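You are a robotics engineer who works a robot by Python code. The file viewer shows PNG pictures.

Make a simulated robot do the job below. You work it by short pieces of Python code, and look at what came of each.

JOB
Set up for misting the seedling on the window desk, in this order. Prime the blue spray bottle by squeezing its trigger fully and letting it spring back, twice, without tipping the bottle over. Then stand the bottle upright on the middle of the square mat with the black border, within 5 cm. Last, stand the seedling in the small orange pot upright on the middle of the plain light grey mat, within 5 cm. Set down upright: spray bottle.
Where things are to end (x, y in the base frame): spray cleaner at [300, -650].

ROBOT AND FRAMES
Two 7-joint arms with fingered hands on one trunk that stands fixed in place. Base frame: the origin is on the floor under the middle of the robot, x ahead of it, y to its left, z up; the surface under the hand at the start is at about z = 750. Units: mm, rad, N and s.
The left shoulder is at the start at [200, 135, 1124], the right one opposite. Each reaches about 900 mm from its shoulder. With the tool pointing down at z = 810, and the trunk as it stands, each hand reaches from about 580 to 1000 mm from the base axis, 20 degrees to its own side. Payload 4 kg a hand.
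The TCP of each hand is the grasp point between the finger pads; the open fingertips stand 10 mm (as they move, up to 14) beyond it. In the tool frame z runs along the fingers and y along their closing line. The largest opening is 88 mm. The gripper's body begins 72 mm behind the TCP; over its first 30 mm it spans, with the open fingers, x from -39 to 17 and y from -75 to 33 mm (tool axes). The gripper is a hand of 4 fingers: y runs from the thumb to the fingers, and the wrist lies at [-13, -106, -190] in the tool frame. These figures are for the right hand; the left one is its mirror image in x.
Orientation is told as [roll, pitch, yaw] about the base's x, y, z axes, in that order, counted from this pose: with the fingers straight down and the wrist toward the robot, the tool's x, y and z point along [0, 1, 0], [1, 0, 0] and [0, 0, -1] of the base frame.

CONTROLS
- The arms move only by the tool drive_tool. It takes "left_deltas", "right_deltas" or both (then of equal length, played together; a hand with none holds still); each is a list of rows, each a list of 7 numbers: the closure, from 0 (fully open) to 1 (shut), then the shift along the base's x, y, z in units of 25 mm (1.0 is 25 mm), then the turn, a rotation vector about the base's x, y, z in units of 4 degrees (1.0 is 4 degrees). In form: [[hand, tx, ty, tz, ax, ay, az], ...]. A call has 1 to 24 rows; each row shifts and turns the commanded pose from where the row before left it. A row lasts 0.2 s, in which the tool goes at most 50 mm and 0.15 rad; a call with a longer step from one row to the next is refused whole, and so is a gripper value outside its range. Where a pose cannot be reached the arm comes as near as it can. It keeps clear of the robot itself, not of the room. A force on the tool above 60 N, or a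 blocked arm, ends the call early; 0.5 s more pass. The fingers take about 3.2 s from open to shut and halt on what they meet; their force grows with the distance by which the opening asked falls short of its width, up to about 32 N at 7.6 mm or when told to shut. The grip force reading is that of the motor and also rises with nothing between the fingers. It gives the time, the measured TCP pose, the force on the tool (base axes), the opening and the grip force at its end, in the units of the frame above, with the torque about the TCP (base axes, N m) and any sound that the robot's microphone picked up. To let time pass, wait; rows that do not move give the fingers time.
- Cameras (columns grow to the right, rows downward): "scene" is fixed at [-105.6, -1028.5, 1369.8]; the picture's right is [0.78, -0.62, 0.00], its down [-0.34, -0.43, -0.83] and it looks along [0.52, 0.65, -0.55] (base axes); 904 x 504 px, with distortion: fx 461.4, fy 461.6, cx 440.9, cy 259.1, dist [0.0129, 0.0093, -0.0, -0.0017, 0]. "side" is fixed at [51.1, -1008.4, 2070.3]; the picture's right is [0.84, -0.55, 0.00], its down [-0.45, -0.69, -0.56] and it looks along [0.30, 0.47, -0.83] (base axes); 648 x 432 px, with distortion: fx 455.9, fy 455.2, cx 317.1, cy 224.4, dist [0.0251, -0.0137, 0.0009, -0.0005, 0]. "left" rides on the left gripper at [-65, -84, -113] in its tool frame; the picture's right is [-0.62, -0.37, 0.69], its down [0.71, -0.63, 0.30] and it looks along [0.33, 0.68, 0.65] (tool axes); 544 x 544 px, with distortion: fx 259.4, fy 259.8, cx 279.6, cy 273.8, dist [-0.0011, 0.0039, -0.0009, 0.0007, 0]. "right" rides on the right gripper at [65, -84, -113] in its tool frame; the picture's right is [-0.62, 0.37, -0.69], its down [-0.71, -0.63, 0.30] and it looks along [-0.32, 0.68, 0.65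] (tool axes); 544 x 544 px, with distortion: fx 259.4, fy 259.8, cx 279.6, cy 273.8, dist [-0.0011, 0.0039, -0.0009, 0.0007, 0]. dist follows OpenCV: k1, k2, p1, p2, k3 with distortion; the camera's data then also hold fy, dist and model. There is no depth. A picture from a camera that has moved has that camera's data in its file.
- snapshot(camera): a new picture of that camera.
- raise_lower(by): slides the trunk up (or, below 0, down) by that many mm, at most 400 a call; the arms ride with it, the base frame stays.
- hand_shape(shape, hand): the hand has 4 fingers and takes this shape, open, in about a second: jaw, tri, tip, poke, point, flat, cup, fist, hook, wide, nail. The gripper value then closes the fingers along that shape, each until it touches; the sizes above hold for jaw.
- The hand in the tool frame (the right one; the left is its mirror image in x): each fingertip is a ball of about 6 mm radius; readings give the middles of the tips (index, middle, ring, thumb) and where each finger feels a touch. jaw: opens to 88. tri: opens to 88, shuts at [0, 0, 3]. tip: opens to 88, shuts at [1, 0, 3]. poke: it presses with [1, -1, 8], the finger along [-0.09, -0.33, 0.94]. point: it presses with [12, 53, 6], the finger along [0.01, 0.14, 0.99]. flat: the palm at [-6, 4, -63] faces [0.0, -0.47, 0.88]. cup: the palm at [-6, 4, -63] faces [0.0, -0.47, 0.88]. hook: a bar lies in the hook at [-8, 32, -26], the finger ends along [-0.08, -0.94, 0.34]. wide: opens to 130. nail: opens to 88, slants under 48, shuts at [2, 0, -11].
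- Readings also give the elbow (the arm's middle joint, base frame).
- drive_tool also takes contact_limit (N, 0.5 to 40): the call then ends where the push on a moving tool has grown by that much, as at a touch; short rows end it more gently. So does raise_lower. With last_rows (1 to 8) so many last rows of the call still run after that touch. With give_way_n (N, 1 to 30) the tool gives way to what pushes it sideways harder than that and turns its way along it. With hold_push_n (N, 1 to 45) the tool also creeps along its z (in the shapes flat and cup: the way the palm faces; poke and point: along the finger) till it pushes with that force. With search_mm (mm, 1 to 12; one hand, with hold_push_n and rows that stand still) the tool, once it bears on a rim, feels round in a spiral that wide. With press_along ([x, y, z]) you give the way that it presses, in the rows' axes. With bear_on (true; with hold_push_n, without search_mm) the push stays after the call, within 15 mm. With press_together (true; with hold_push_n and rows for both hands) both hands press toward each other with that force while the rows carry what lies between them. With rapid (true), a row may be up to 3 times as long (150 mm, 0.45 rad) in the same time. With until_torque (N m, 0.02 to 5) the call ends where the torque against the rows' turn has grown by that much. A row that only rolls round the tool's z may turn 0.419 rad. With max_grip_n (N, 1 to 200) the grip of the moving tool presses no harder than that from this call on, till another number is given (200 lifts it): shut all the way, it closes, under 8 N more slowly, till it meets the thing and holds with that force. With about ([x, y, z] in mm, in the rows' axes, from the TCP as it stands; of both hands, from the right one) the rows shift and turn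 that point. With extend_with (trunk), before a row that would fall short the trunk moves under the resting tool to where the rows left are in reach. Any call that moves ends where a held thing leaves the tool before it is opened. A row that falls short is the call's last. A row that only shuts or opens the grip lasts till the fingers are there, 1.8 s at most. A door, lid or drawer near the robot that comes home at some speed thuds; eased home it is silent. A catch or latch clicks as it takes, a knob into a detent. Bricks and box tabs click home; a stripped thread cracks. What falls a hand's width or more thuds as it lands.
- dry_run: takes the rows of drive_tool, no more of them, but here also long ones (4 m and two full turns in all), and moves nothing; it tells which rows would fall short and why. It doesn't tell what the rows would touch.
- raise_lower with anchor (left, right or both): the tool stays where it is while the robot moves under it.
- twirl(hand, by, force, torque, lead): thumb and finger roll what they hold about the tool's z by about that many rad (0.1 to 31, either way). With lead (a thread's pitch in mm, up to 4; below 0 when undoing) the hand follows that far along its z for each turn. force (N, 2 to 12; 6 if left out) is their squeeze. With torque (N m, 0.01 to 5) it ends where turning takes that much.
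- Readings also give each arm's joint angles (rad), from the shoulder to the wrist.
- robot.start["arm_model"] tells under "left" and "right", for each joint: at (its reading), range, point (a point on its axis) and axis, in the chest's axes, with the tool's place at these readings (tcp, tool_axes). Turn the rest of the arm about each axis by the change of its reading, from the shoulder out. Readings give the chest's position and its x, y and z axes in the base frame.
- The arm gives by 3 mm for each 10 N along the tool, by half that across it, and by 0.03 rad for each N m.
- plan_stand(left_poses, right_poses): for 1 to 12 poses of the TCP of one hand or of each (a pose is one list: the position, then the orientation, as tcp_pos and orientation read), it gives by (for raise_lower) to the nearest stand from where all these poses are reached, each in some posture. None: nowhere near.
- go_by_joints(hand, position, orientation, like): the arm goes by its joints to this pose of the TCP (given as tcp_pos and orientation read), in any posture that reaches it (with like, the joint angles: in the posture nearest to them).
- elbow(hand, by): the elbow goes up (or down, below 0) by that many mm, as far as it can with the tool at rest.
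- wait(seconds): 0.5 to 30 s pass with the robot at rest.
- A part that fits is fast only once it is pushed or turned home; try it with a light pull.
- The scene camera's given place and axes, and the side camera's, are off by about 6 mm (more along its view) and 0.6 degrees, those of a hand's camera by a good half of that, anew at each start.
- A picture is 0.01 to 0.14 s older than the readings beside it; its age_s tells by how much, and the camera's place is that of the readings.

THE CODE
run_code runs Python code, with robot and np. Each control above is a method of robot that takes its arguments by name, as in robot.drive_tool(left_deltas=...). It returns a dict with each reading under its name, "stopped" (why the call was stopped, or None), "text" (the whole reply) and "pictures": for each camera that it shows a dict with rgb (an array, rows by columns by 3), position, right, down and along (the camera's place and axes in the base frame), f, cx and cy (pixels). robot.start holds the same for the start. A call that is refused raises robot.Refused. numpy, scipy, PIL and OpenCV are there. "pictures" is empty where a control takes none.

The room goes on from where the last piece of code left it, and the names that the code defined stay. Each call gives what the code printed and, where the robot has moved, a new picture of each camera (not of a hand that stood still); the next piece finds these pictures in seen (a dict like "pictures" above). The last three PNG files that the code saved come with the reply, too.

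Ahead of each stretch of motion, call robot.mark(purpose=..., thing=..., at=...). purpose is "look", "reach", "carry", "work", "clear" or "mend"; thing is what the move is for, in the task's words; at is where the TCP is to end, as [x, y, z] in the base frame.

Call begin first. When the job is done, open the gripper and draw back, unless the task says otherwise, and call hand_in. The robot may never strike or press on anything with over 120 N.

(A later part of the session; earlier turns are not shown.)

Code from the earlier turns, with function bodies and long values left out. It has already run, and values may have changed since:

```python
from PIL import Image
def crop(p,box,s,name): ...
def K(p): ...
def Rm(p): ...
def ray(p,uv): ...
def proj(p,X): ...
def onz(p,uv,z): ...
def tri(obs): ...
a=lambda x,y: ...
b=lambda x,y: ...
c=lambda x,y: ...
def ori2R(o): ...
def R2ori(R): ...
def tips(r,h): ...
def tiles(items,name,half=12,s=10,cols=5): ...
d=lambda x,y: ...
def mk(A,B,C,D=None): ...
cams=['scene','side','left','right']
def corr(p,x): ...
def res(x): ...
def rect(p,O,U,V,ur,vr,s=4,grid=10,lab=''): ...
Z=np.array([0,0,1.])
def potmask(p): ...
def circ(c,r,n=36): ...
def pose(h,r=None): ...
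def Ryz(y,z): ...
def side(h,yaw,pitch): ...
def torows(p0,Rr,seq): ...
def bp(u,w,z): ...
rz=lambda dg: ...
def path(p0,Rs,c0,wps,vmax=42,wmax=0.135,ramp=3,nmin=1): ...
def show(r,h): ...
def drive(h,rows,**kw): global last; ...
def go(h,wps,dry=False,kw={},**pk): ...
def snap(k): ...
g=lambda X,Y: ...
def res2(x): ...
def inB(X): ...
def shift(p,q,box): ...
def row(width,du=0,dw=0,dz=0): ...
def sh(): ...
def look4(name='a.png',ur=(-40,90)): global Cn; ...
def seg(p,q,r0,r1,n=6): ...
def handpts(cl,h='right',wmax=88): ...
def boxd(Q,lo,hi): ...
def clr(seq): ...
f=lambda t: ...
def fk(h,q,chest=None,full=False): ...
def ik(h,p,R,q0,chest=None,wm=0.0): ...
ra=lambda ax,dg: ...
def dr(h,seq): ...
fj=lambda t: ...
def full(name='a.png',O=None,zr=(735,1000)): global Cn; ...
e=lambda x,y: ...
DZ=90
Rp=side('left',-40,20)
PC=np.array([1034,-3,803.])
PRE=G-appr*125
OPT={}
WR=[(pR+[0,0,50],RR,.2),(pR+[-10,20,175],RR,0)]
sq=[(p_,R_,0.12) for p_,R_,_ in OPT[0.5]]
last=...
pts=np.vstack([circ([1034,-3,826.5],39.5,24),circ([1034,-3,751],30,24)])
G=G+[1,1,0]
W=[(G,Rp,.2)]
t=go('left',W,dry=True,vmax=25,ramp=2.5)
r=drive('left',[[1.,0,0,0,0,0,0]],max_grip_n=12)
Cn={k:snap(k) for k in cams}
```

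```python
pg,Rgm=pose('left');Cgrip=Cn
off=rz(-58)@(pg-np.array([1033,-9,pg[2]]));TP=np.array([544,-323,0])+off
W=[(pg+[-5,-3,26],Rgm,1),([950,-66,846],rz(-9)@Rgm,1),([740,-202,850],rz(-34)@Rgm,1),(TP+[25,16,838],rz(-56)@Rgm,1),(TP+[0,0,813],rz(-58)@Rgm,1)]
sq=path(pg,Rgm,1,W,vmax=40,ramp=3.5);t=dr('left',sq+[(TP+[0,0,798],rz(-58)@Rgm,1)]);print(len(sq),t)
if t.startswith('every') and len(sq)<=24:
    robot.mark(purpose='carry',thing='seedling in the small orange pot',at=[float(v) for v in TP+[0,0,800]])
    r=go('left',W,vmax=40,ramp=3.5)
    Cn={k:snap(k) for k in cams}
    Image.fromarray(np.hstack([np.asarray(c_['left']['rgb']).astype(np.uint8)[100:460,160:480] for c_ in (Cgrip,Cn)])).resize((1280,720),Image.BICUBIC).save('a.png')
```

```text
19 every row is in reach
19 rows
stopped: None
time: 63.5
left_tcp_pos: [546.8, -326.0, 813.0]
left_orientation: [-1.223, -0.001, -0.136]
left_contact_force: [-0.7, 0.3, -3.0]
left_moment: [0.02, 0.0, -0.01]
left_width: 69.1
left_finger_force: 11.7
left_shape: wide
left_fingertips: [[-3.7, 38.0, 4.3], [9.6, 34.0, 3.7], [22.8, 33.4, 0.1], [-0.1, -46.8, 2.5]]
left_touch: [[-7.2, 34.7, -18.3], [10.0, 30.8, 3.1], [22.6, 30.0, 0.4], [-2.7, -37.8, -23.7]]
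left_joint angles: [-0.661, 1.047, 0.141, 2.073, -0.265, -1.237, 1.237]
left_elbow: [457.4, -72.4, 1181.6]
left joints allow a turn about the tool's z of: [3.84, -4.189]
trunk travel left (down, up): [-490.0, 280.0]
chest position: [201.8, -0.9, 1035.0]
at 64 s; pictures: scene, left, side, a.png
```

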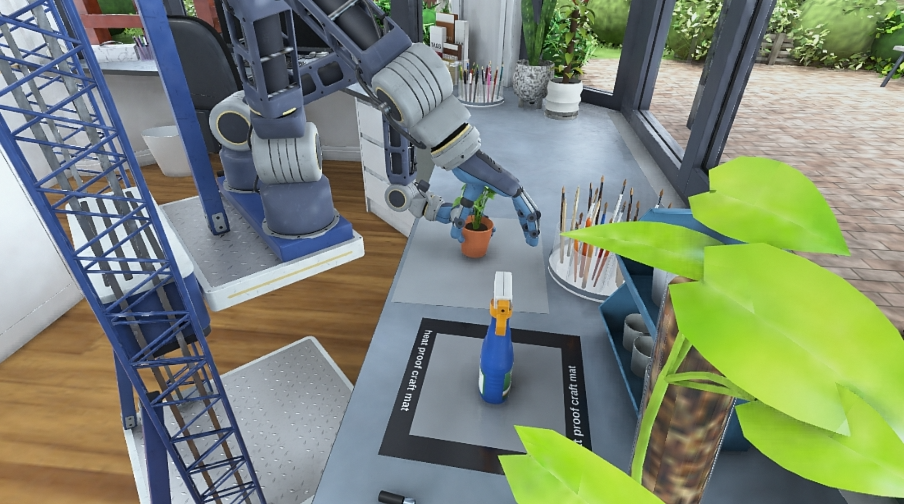

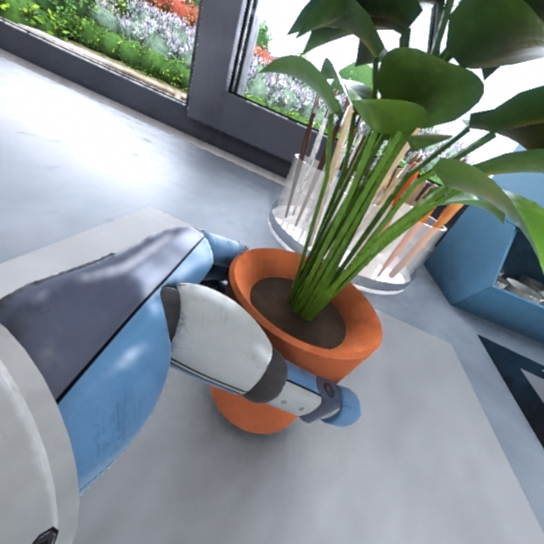

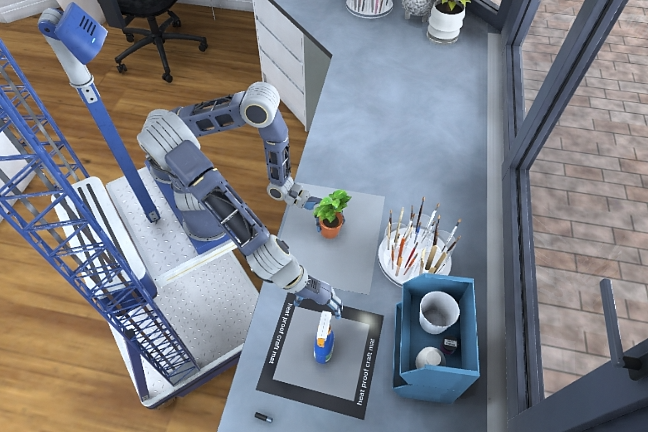

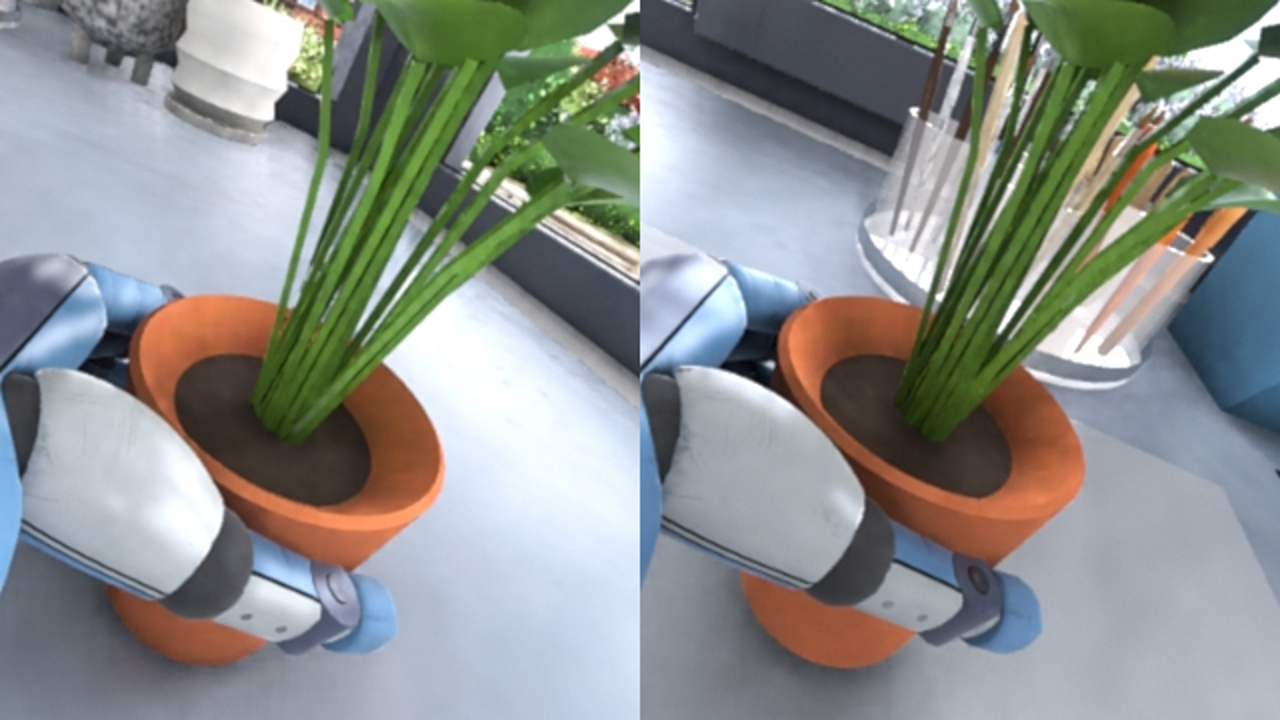

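```python
r=drive('left',[[1.,0,0,-dz/25,0,0,0] for dz in (4,4,2.5,1.5,1.5,1)],contact_limit=6)
show(r,'left')
Cn={k:snap(k) for k in cams}
pts=np.vstack([circ([544,-323,828],39.5,24),circ([544,-323,752.3],30,24)])
tiles([(k,Cn[k],proj(Cn[k],[544,-323,800])[0],proj(Cn[k],pts)) for k in ['scene','side']],'b.png',half=40,s=8,cols=2)
```

```text
stopped: stopped in row 6 (left hand): the force on the tool changed by as much as was asked; the commanded pose now lies on the row's line, as far along as the tool got
time: 65.5
left_tcp_pos: [546.3, -325.5, 801.6]
left_orientation: [-1.223, -0.003, -0.136]
left_contact_force: [-0.2, 0.2, 1.0]
left_moment: [-0.03, -0.05, 0.01]
left_width: 76.2
left_finger_force: 11.8
left_shape: wide
left_fingertips: [[-3.7, 38.0, 4.3], [9.1, 33.4, 4.4], [22.8, 33.4, 0.1], [-0.1, -48.7, 1.9]]
left_touch: [[-6.6, 34.5, -19.2], [8.7, 30.5, 2.9], [23.0, 29.7, 0.6], [-3.1, -36.1, -24.9]]
left_joint angles: [-0.658, 1.079, 0.14, 2.059, -0.271, -1.255, 1.23]
left_elbow: [463.2, -73.7, 1172.9]
left joints allow a turn about the tool's z of: [3.84, -4.189]
trunk travel left (down, up): [-490.0, 280.0]
chest position: [201.7, -0.9, 1035.0]
stopped in row 6 (left hand): the force on the tool changed by as much as was asked; the commanded pose now lies on the row's line, as far along as the tool got
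at 66 s; pictures: scene, left, side, b.png
```

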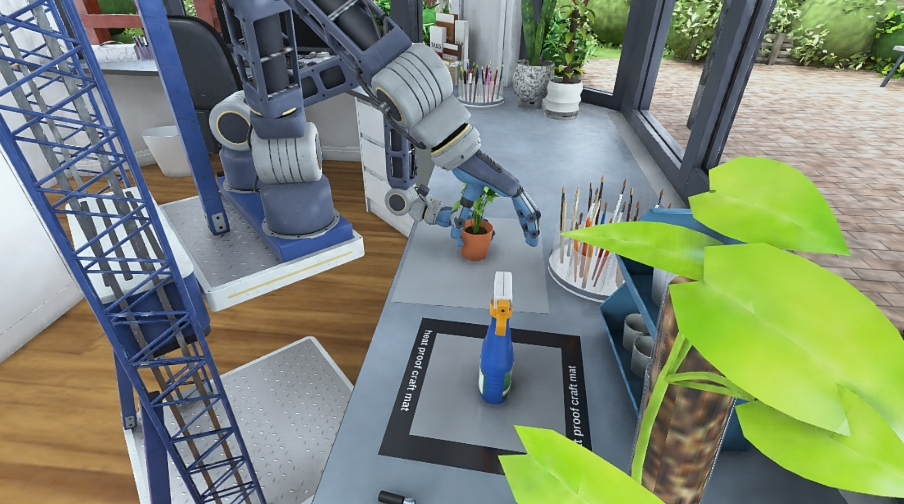

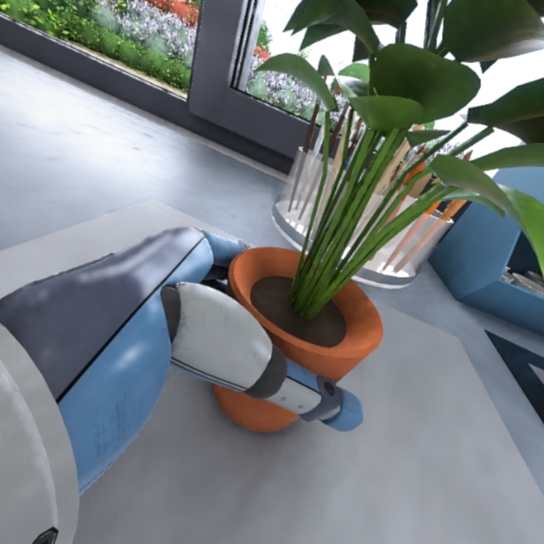

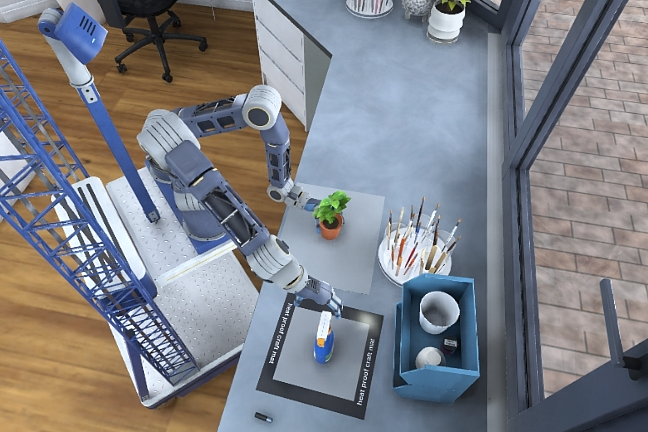

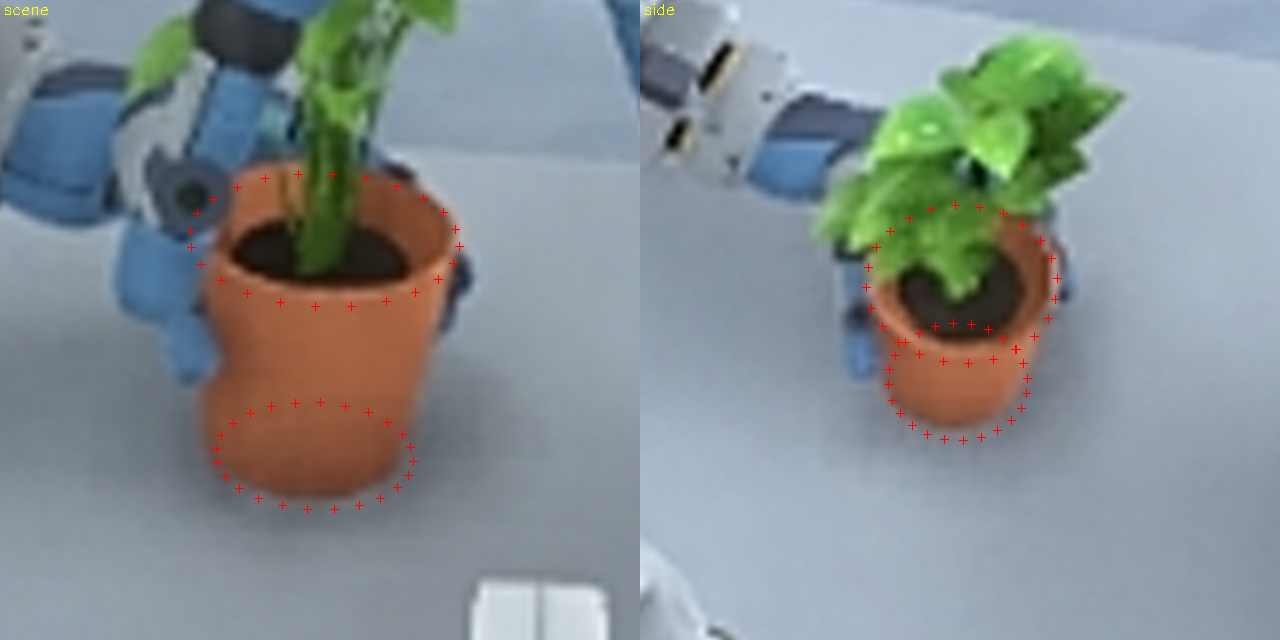

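```python
p,R=pose('left');bk=-np.r_[R[:2,2],0];bk/=np.linalg.norm(bk)
W=[(p+bk*70+Z*15,R,.05),(p+bk*140+Z*60,R,0)]
t=dr('left',path(p,R,.15,W,vmax=30,ramp=2.5));print(t)
robot.mark(purpose='clear',thing='seedling in the small orange pot',at=[float(v) for v in W[-1][0]])
r=drive('left',[[.15,0,0,0,0,0,0]]);print(r['stopped'],r['left_width'],r['left_fingertips'],r.get('left_touch'))
if t.startswith('every') and r['left_width']>98:
    r=go('left',W,vmax=30,ramp=2.5)
Cn={k:snap(k) for k in cams}
tiles([(k,Cn[k],proj(Cn[k],[544,-323,800])[0],proj(Cn[k],pts)) for k in ['scene','side']],'b.png',half=40,s=8,cols=2)
ax=np.vstack([[[300,-650,z] for z in (752,800,850,911,933,974)],circ([300,-650,752],50,24)])
tiles([(k,Cn[k],proj(Cn[k],[300,-650,850])[0],proj(Cn[k],ax)) for k in ['scene','side','right']],'a.png',half=90,s=3,cols=3)
```

```text
every row is in reach
None 111.7 [[-5.2, 61.1, -3.7], [9.3, 60.3, -4.4], [24.1, 60.7, -5.4], [-0.3, -61.8, -5.9]] None
8 rows
stopped: None
time: 69.2
left_tcp_pos: [563.9, -187.6, 864.7]
left_orientation: [-1.221, -0.001, -0.136]
left_contact_force: [0.4, -0.5, 0.0]
left_moment: [0.02, -0.02, 0.04]
left_width: 128.0
left_finger_force: 0.0
left_shape: wide
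left_fingertips: [[-5.3, 71.2, -12.6], [9.4, 71.3, -11.6], [23.2, 71.5, -14.4], [0.0, -69.7, -13.1]]
left_joint angles: [-0.421, 0.867, -0.003, 2.353, -0.602, -1.361, 1.309]
left_elbow: [471.1, 13.1, 1238.7]
left joints allow a turn about the tool's z of: [5.061, -1.222]
trunk travel left (down, up): [-490.0, 280.0]
chest position: [201.8, -0.7, 1035.0]
at 69 s; pictures: scene, left, side, b.png, a.png
```

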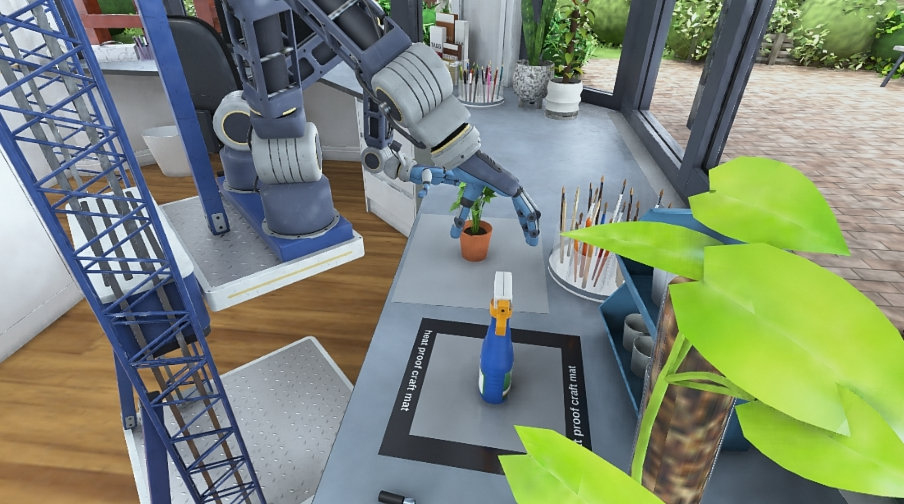

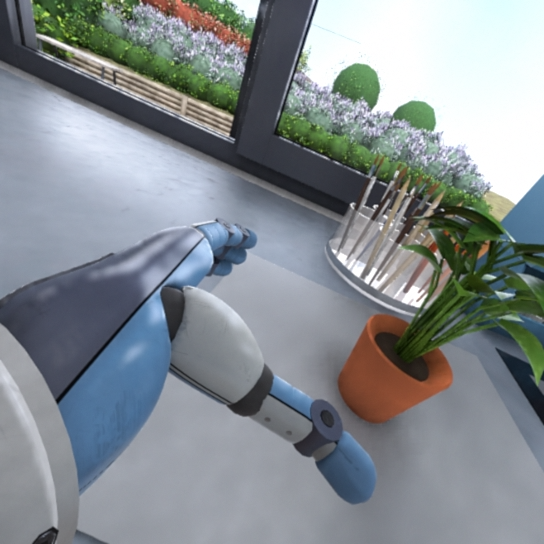

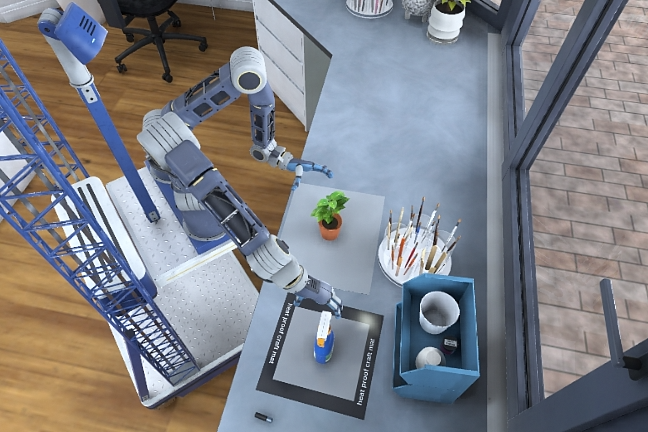

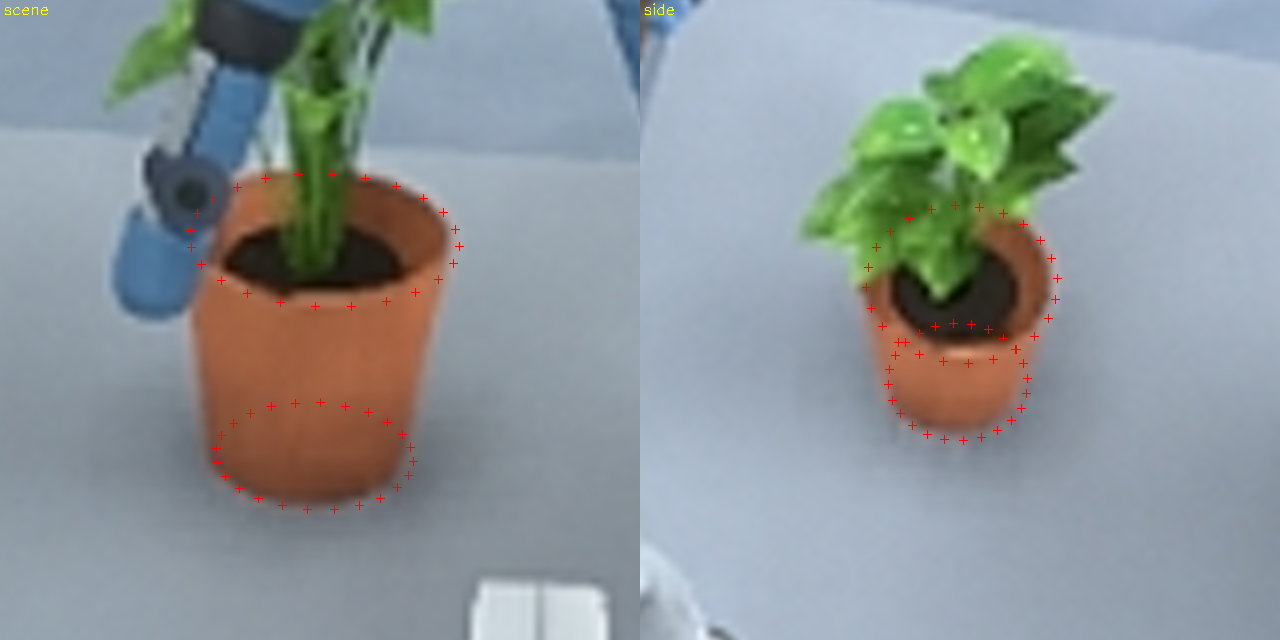

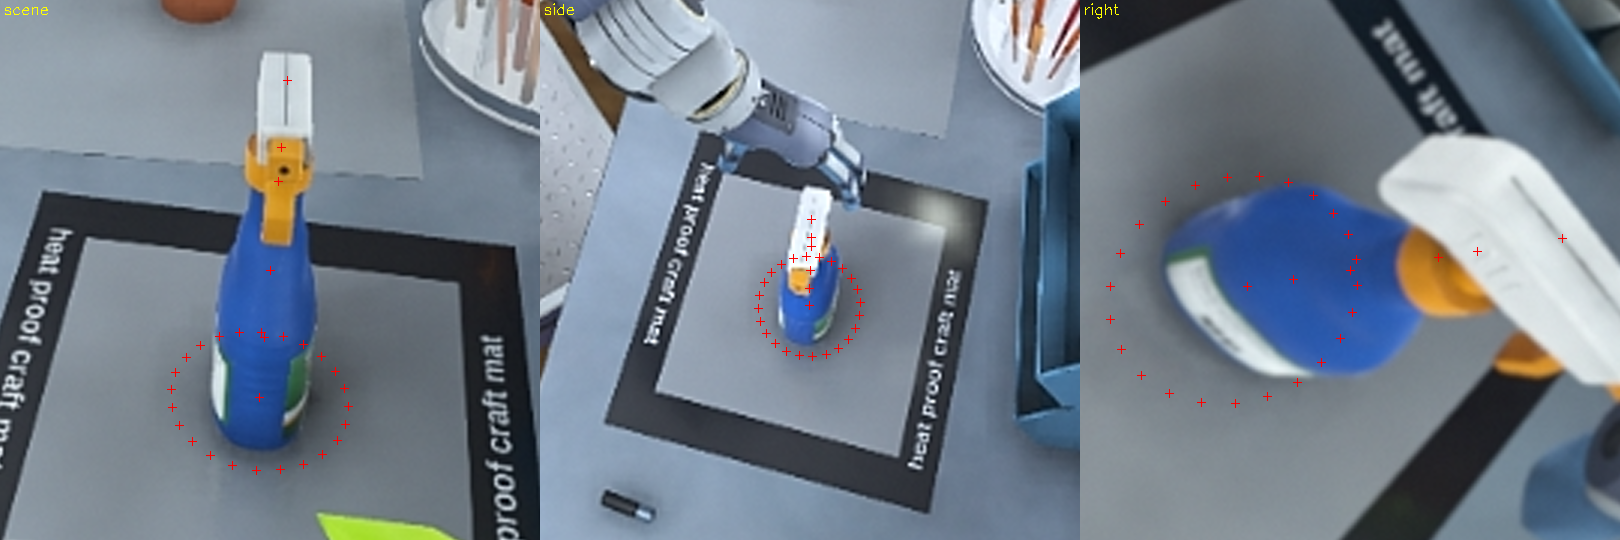

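Request:
hand_in()

```text
Handed in.
```

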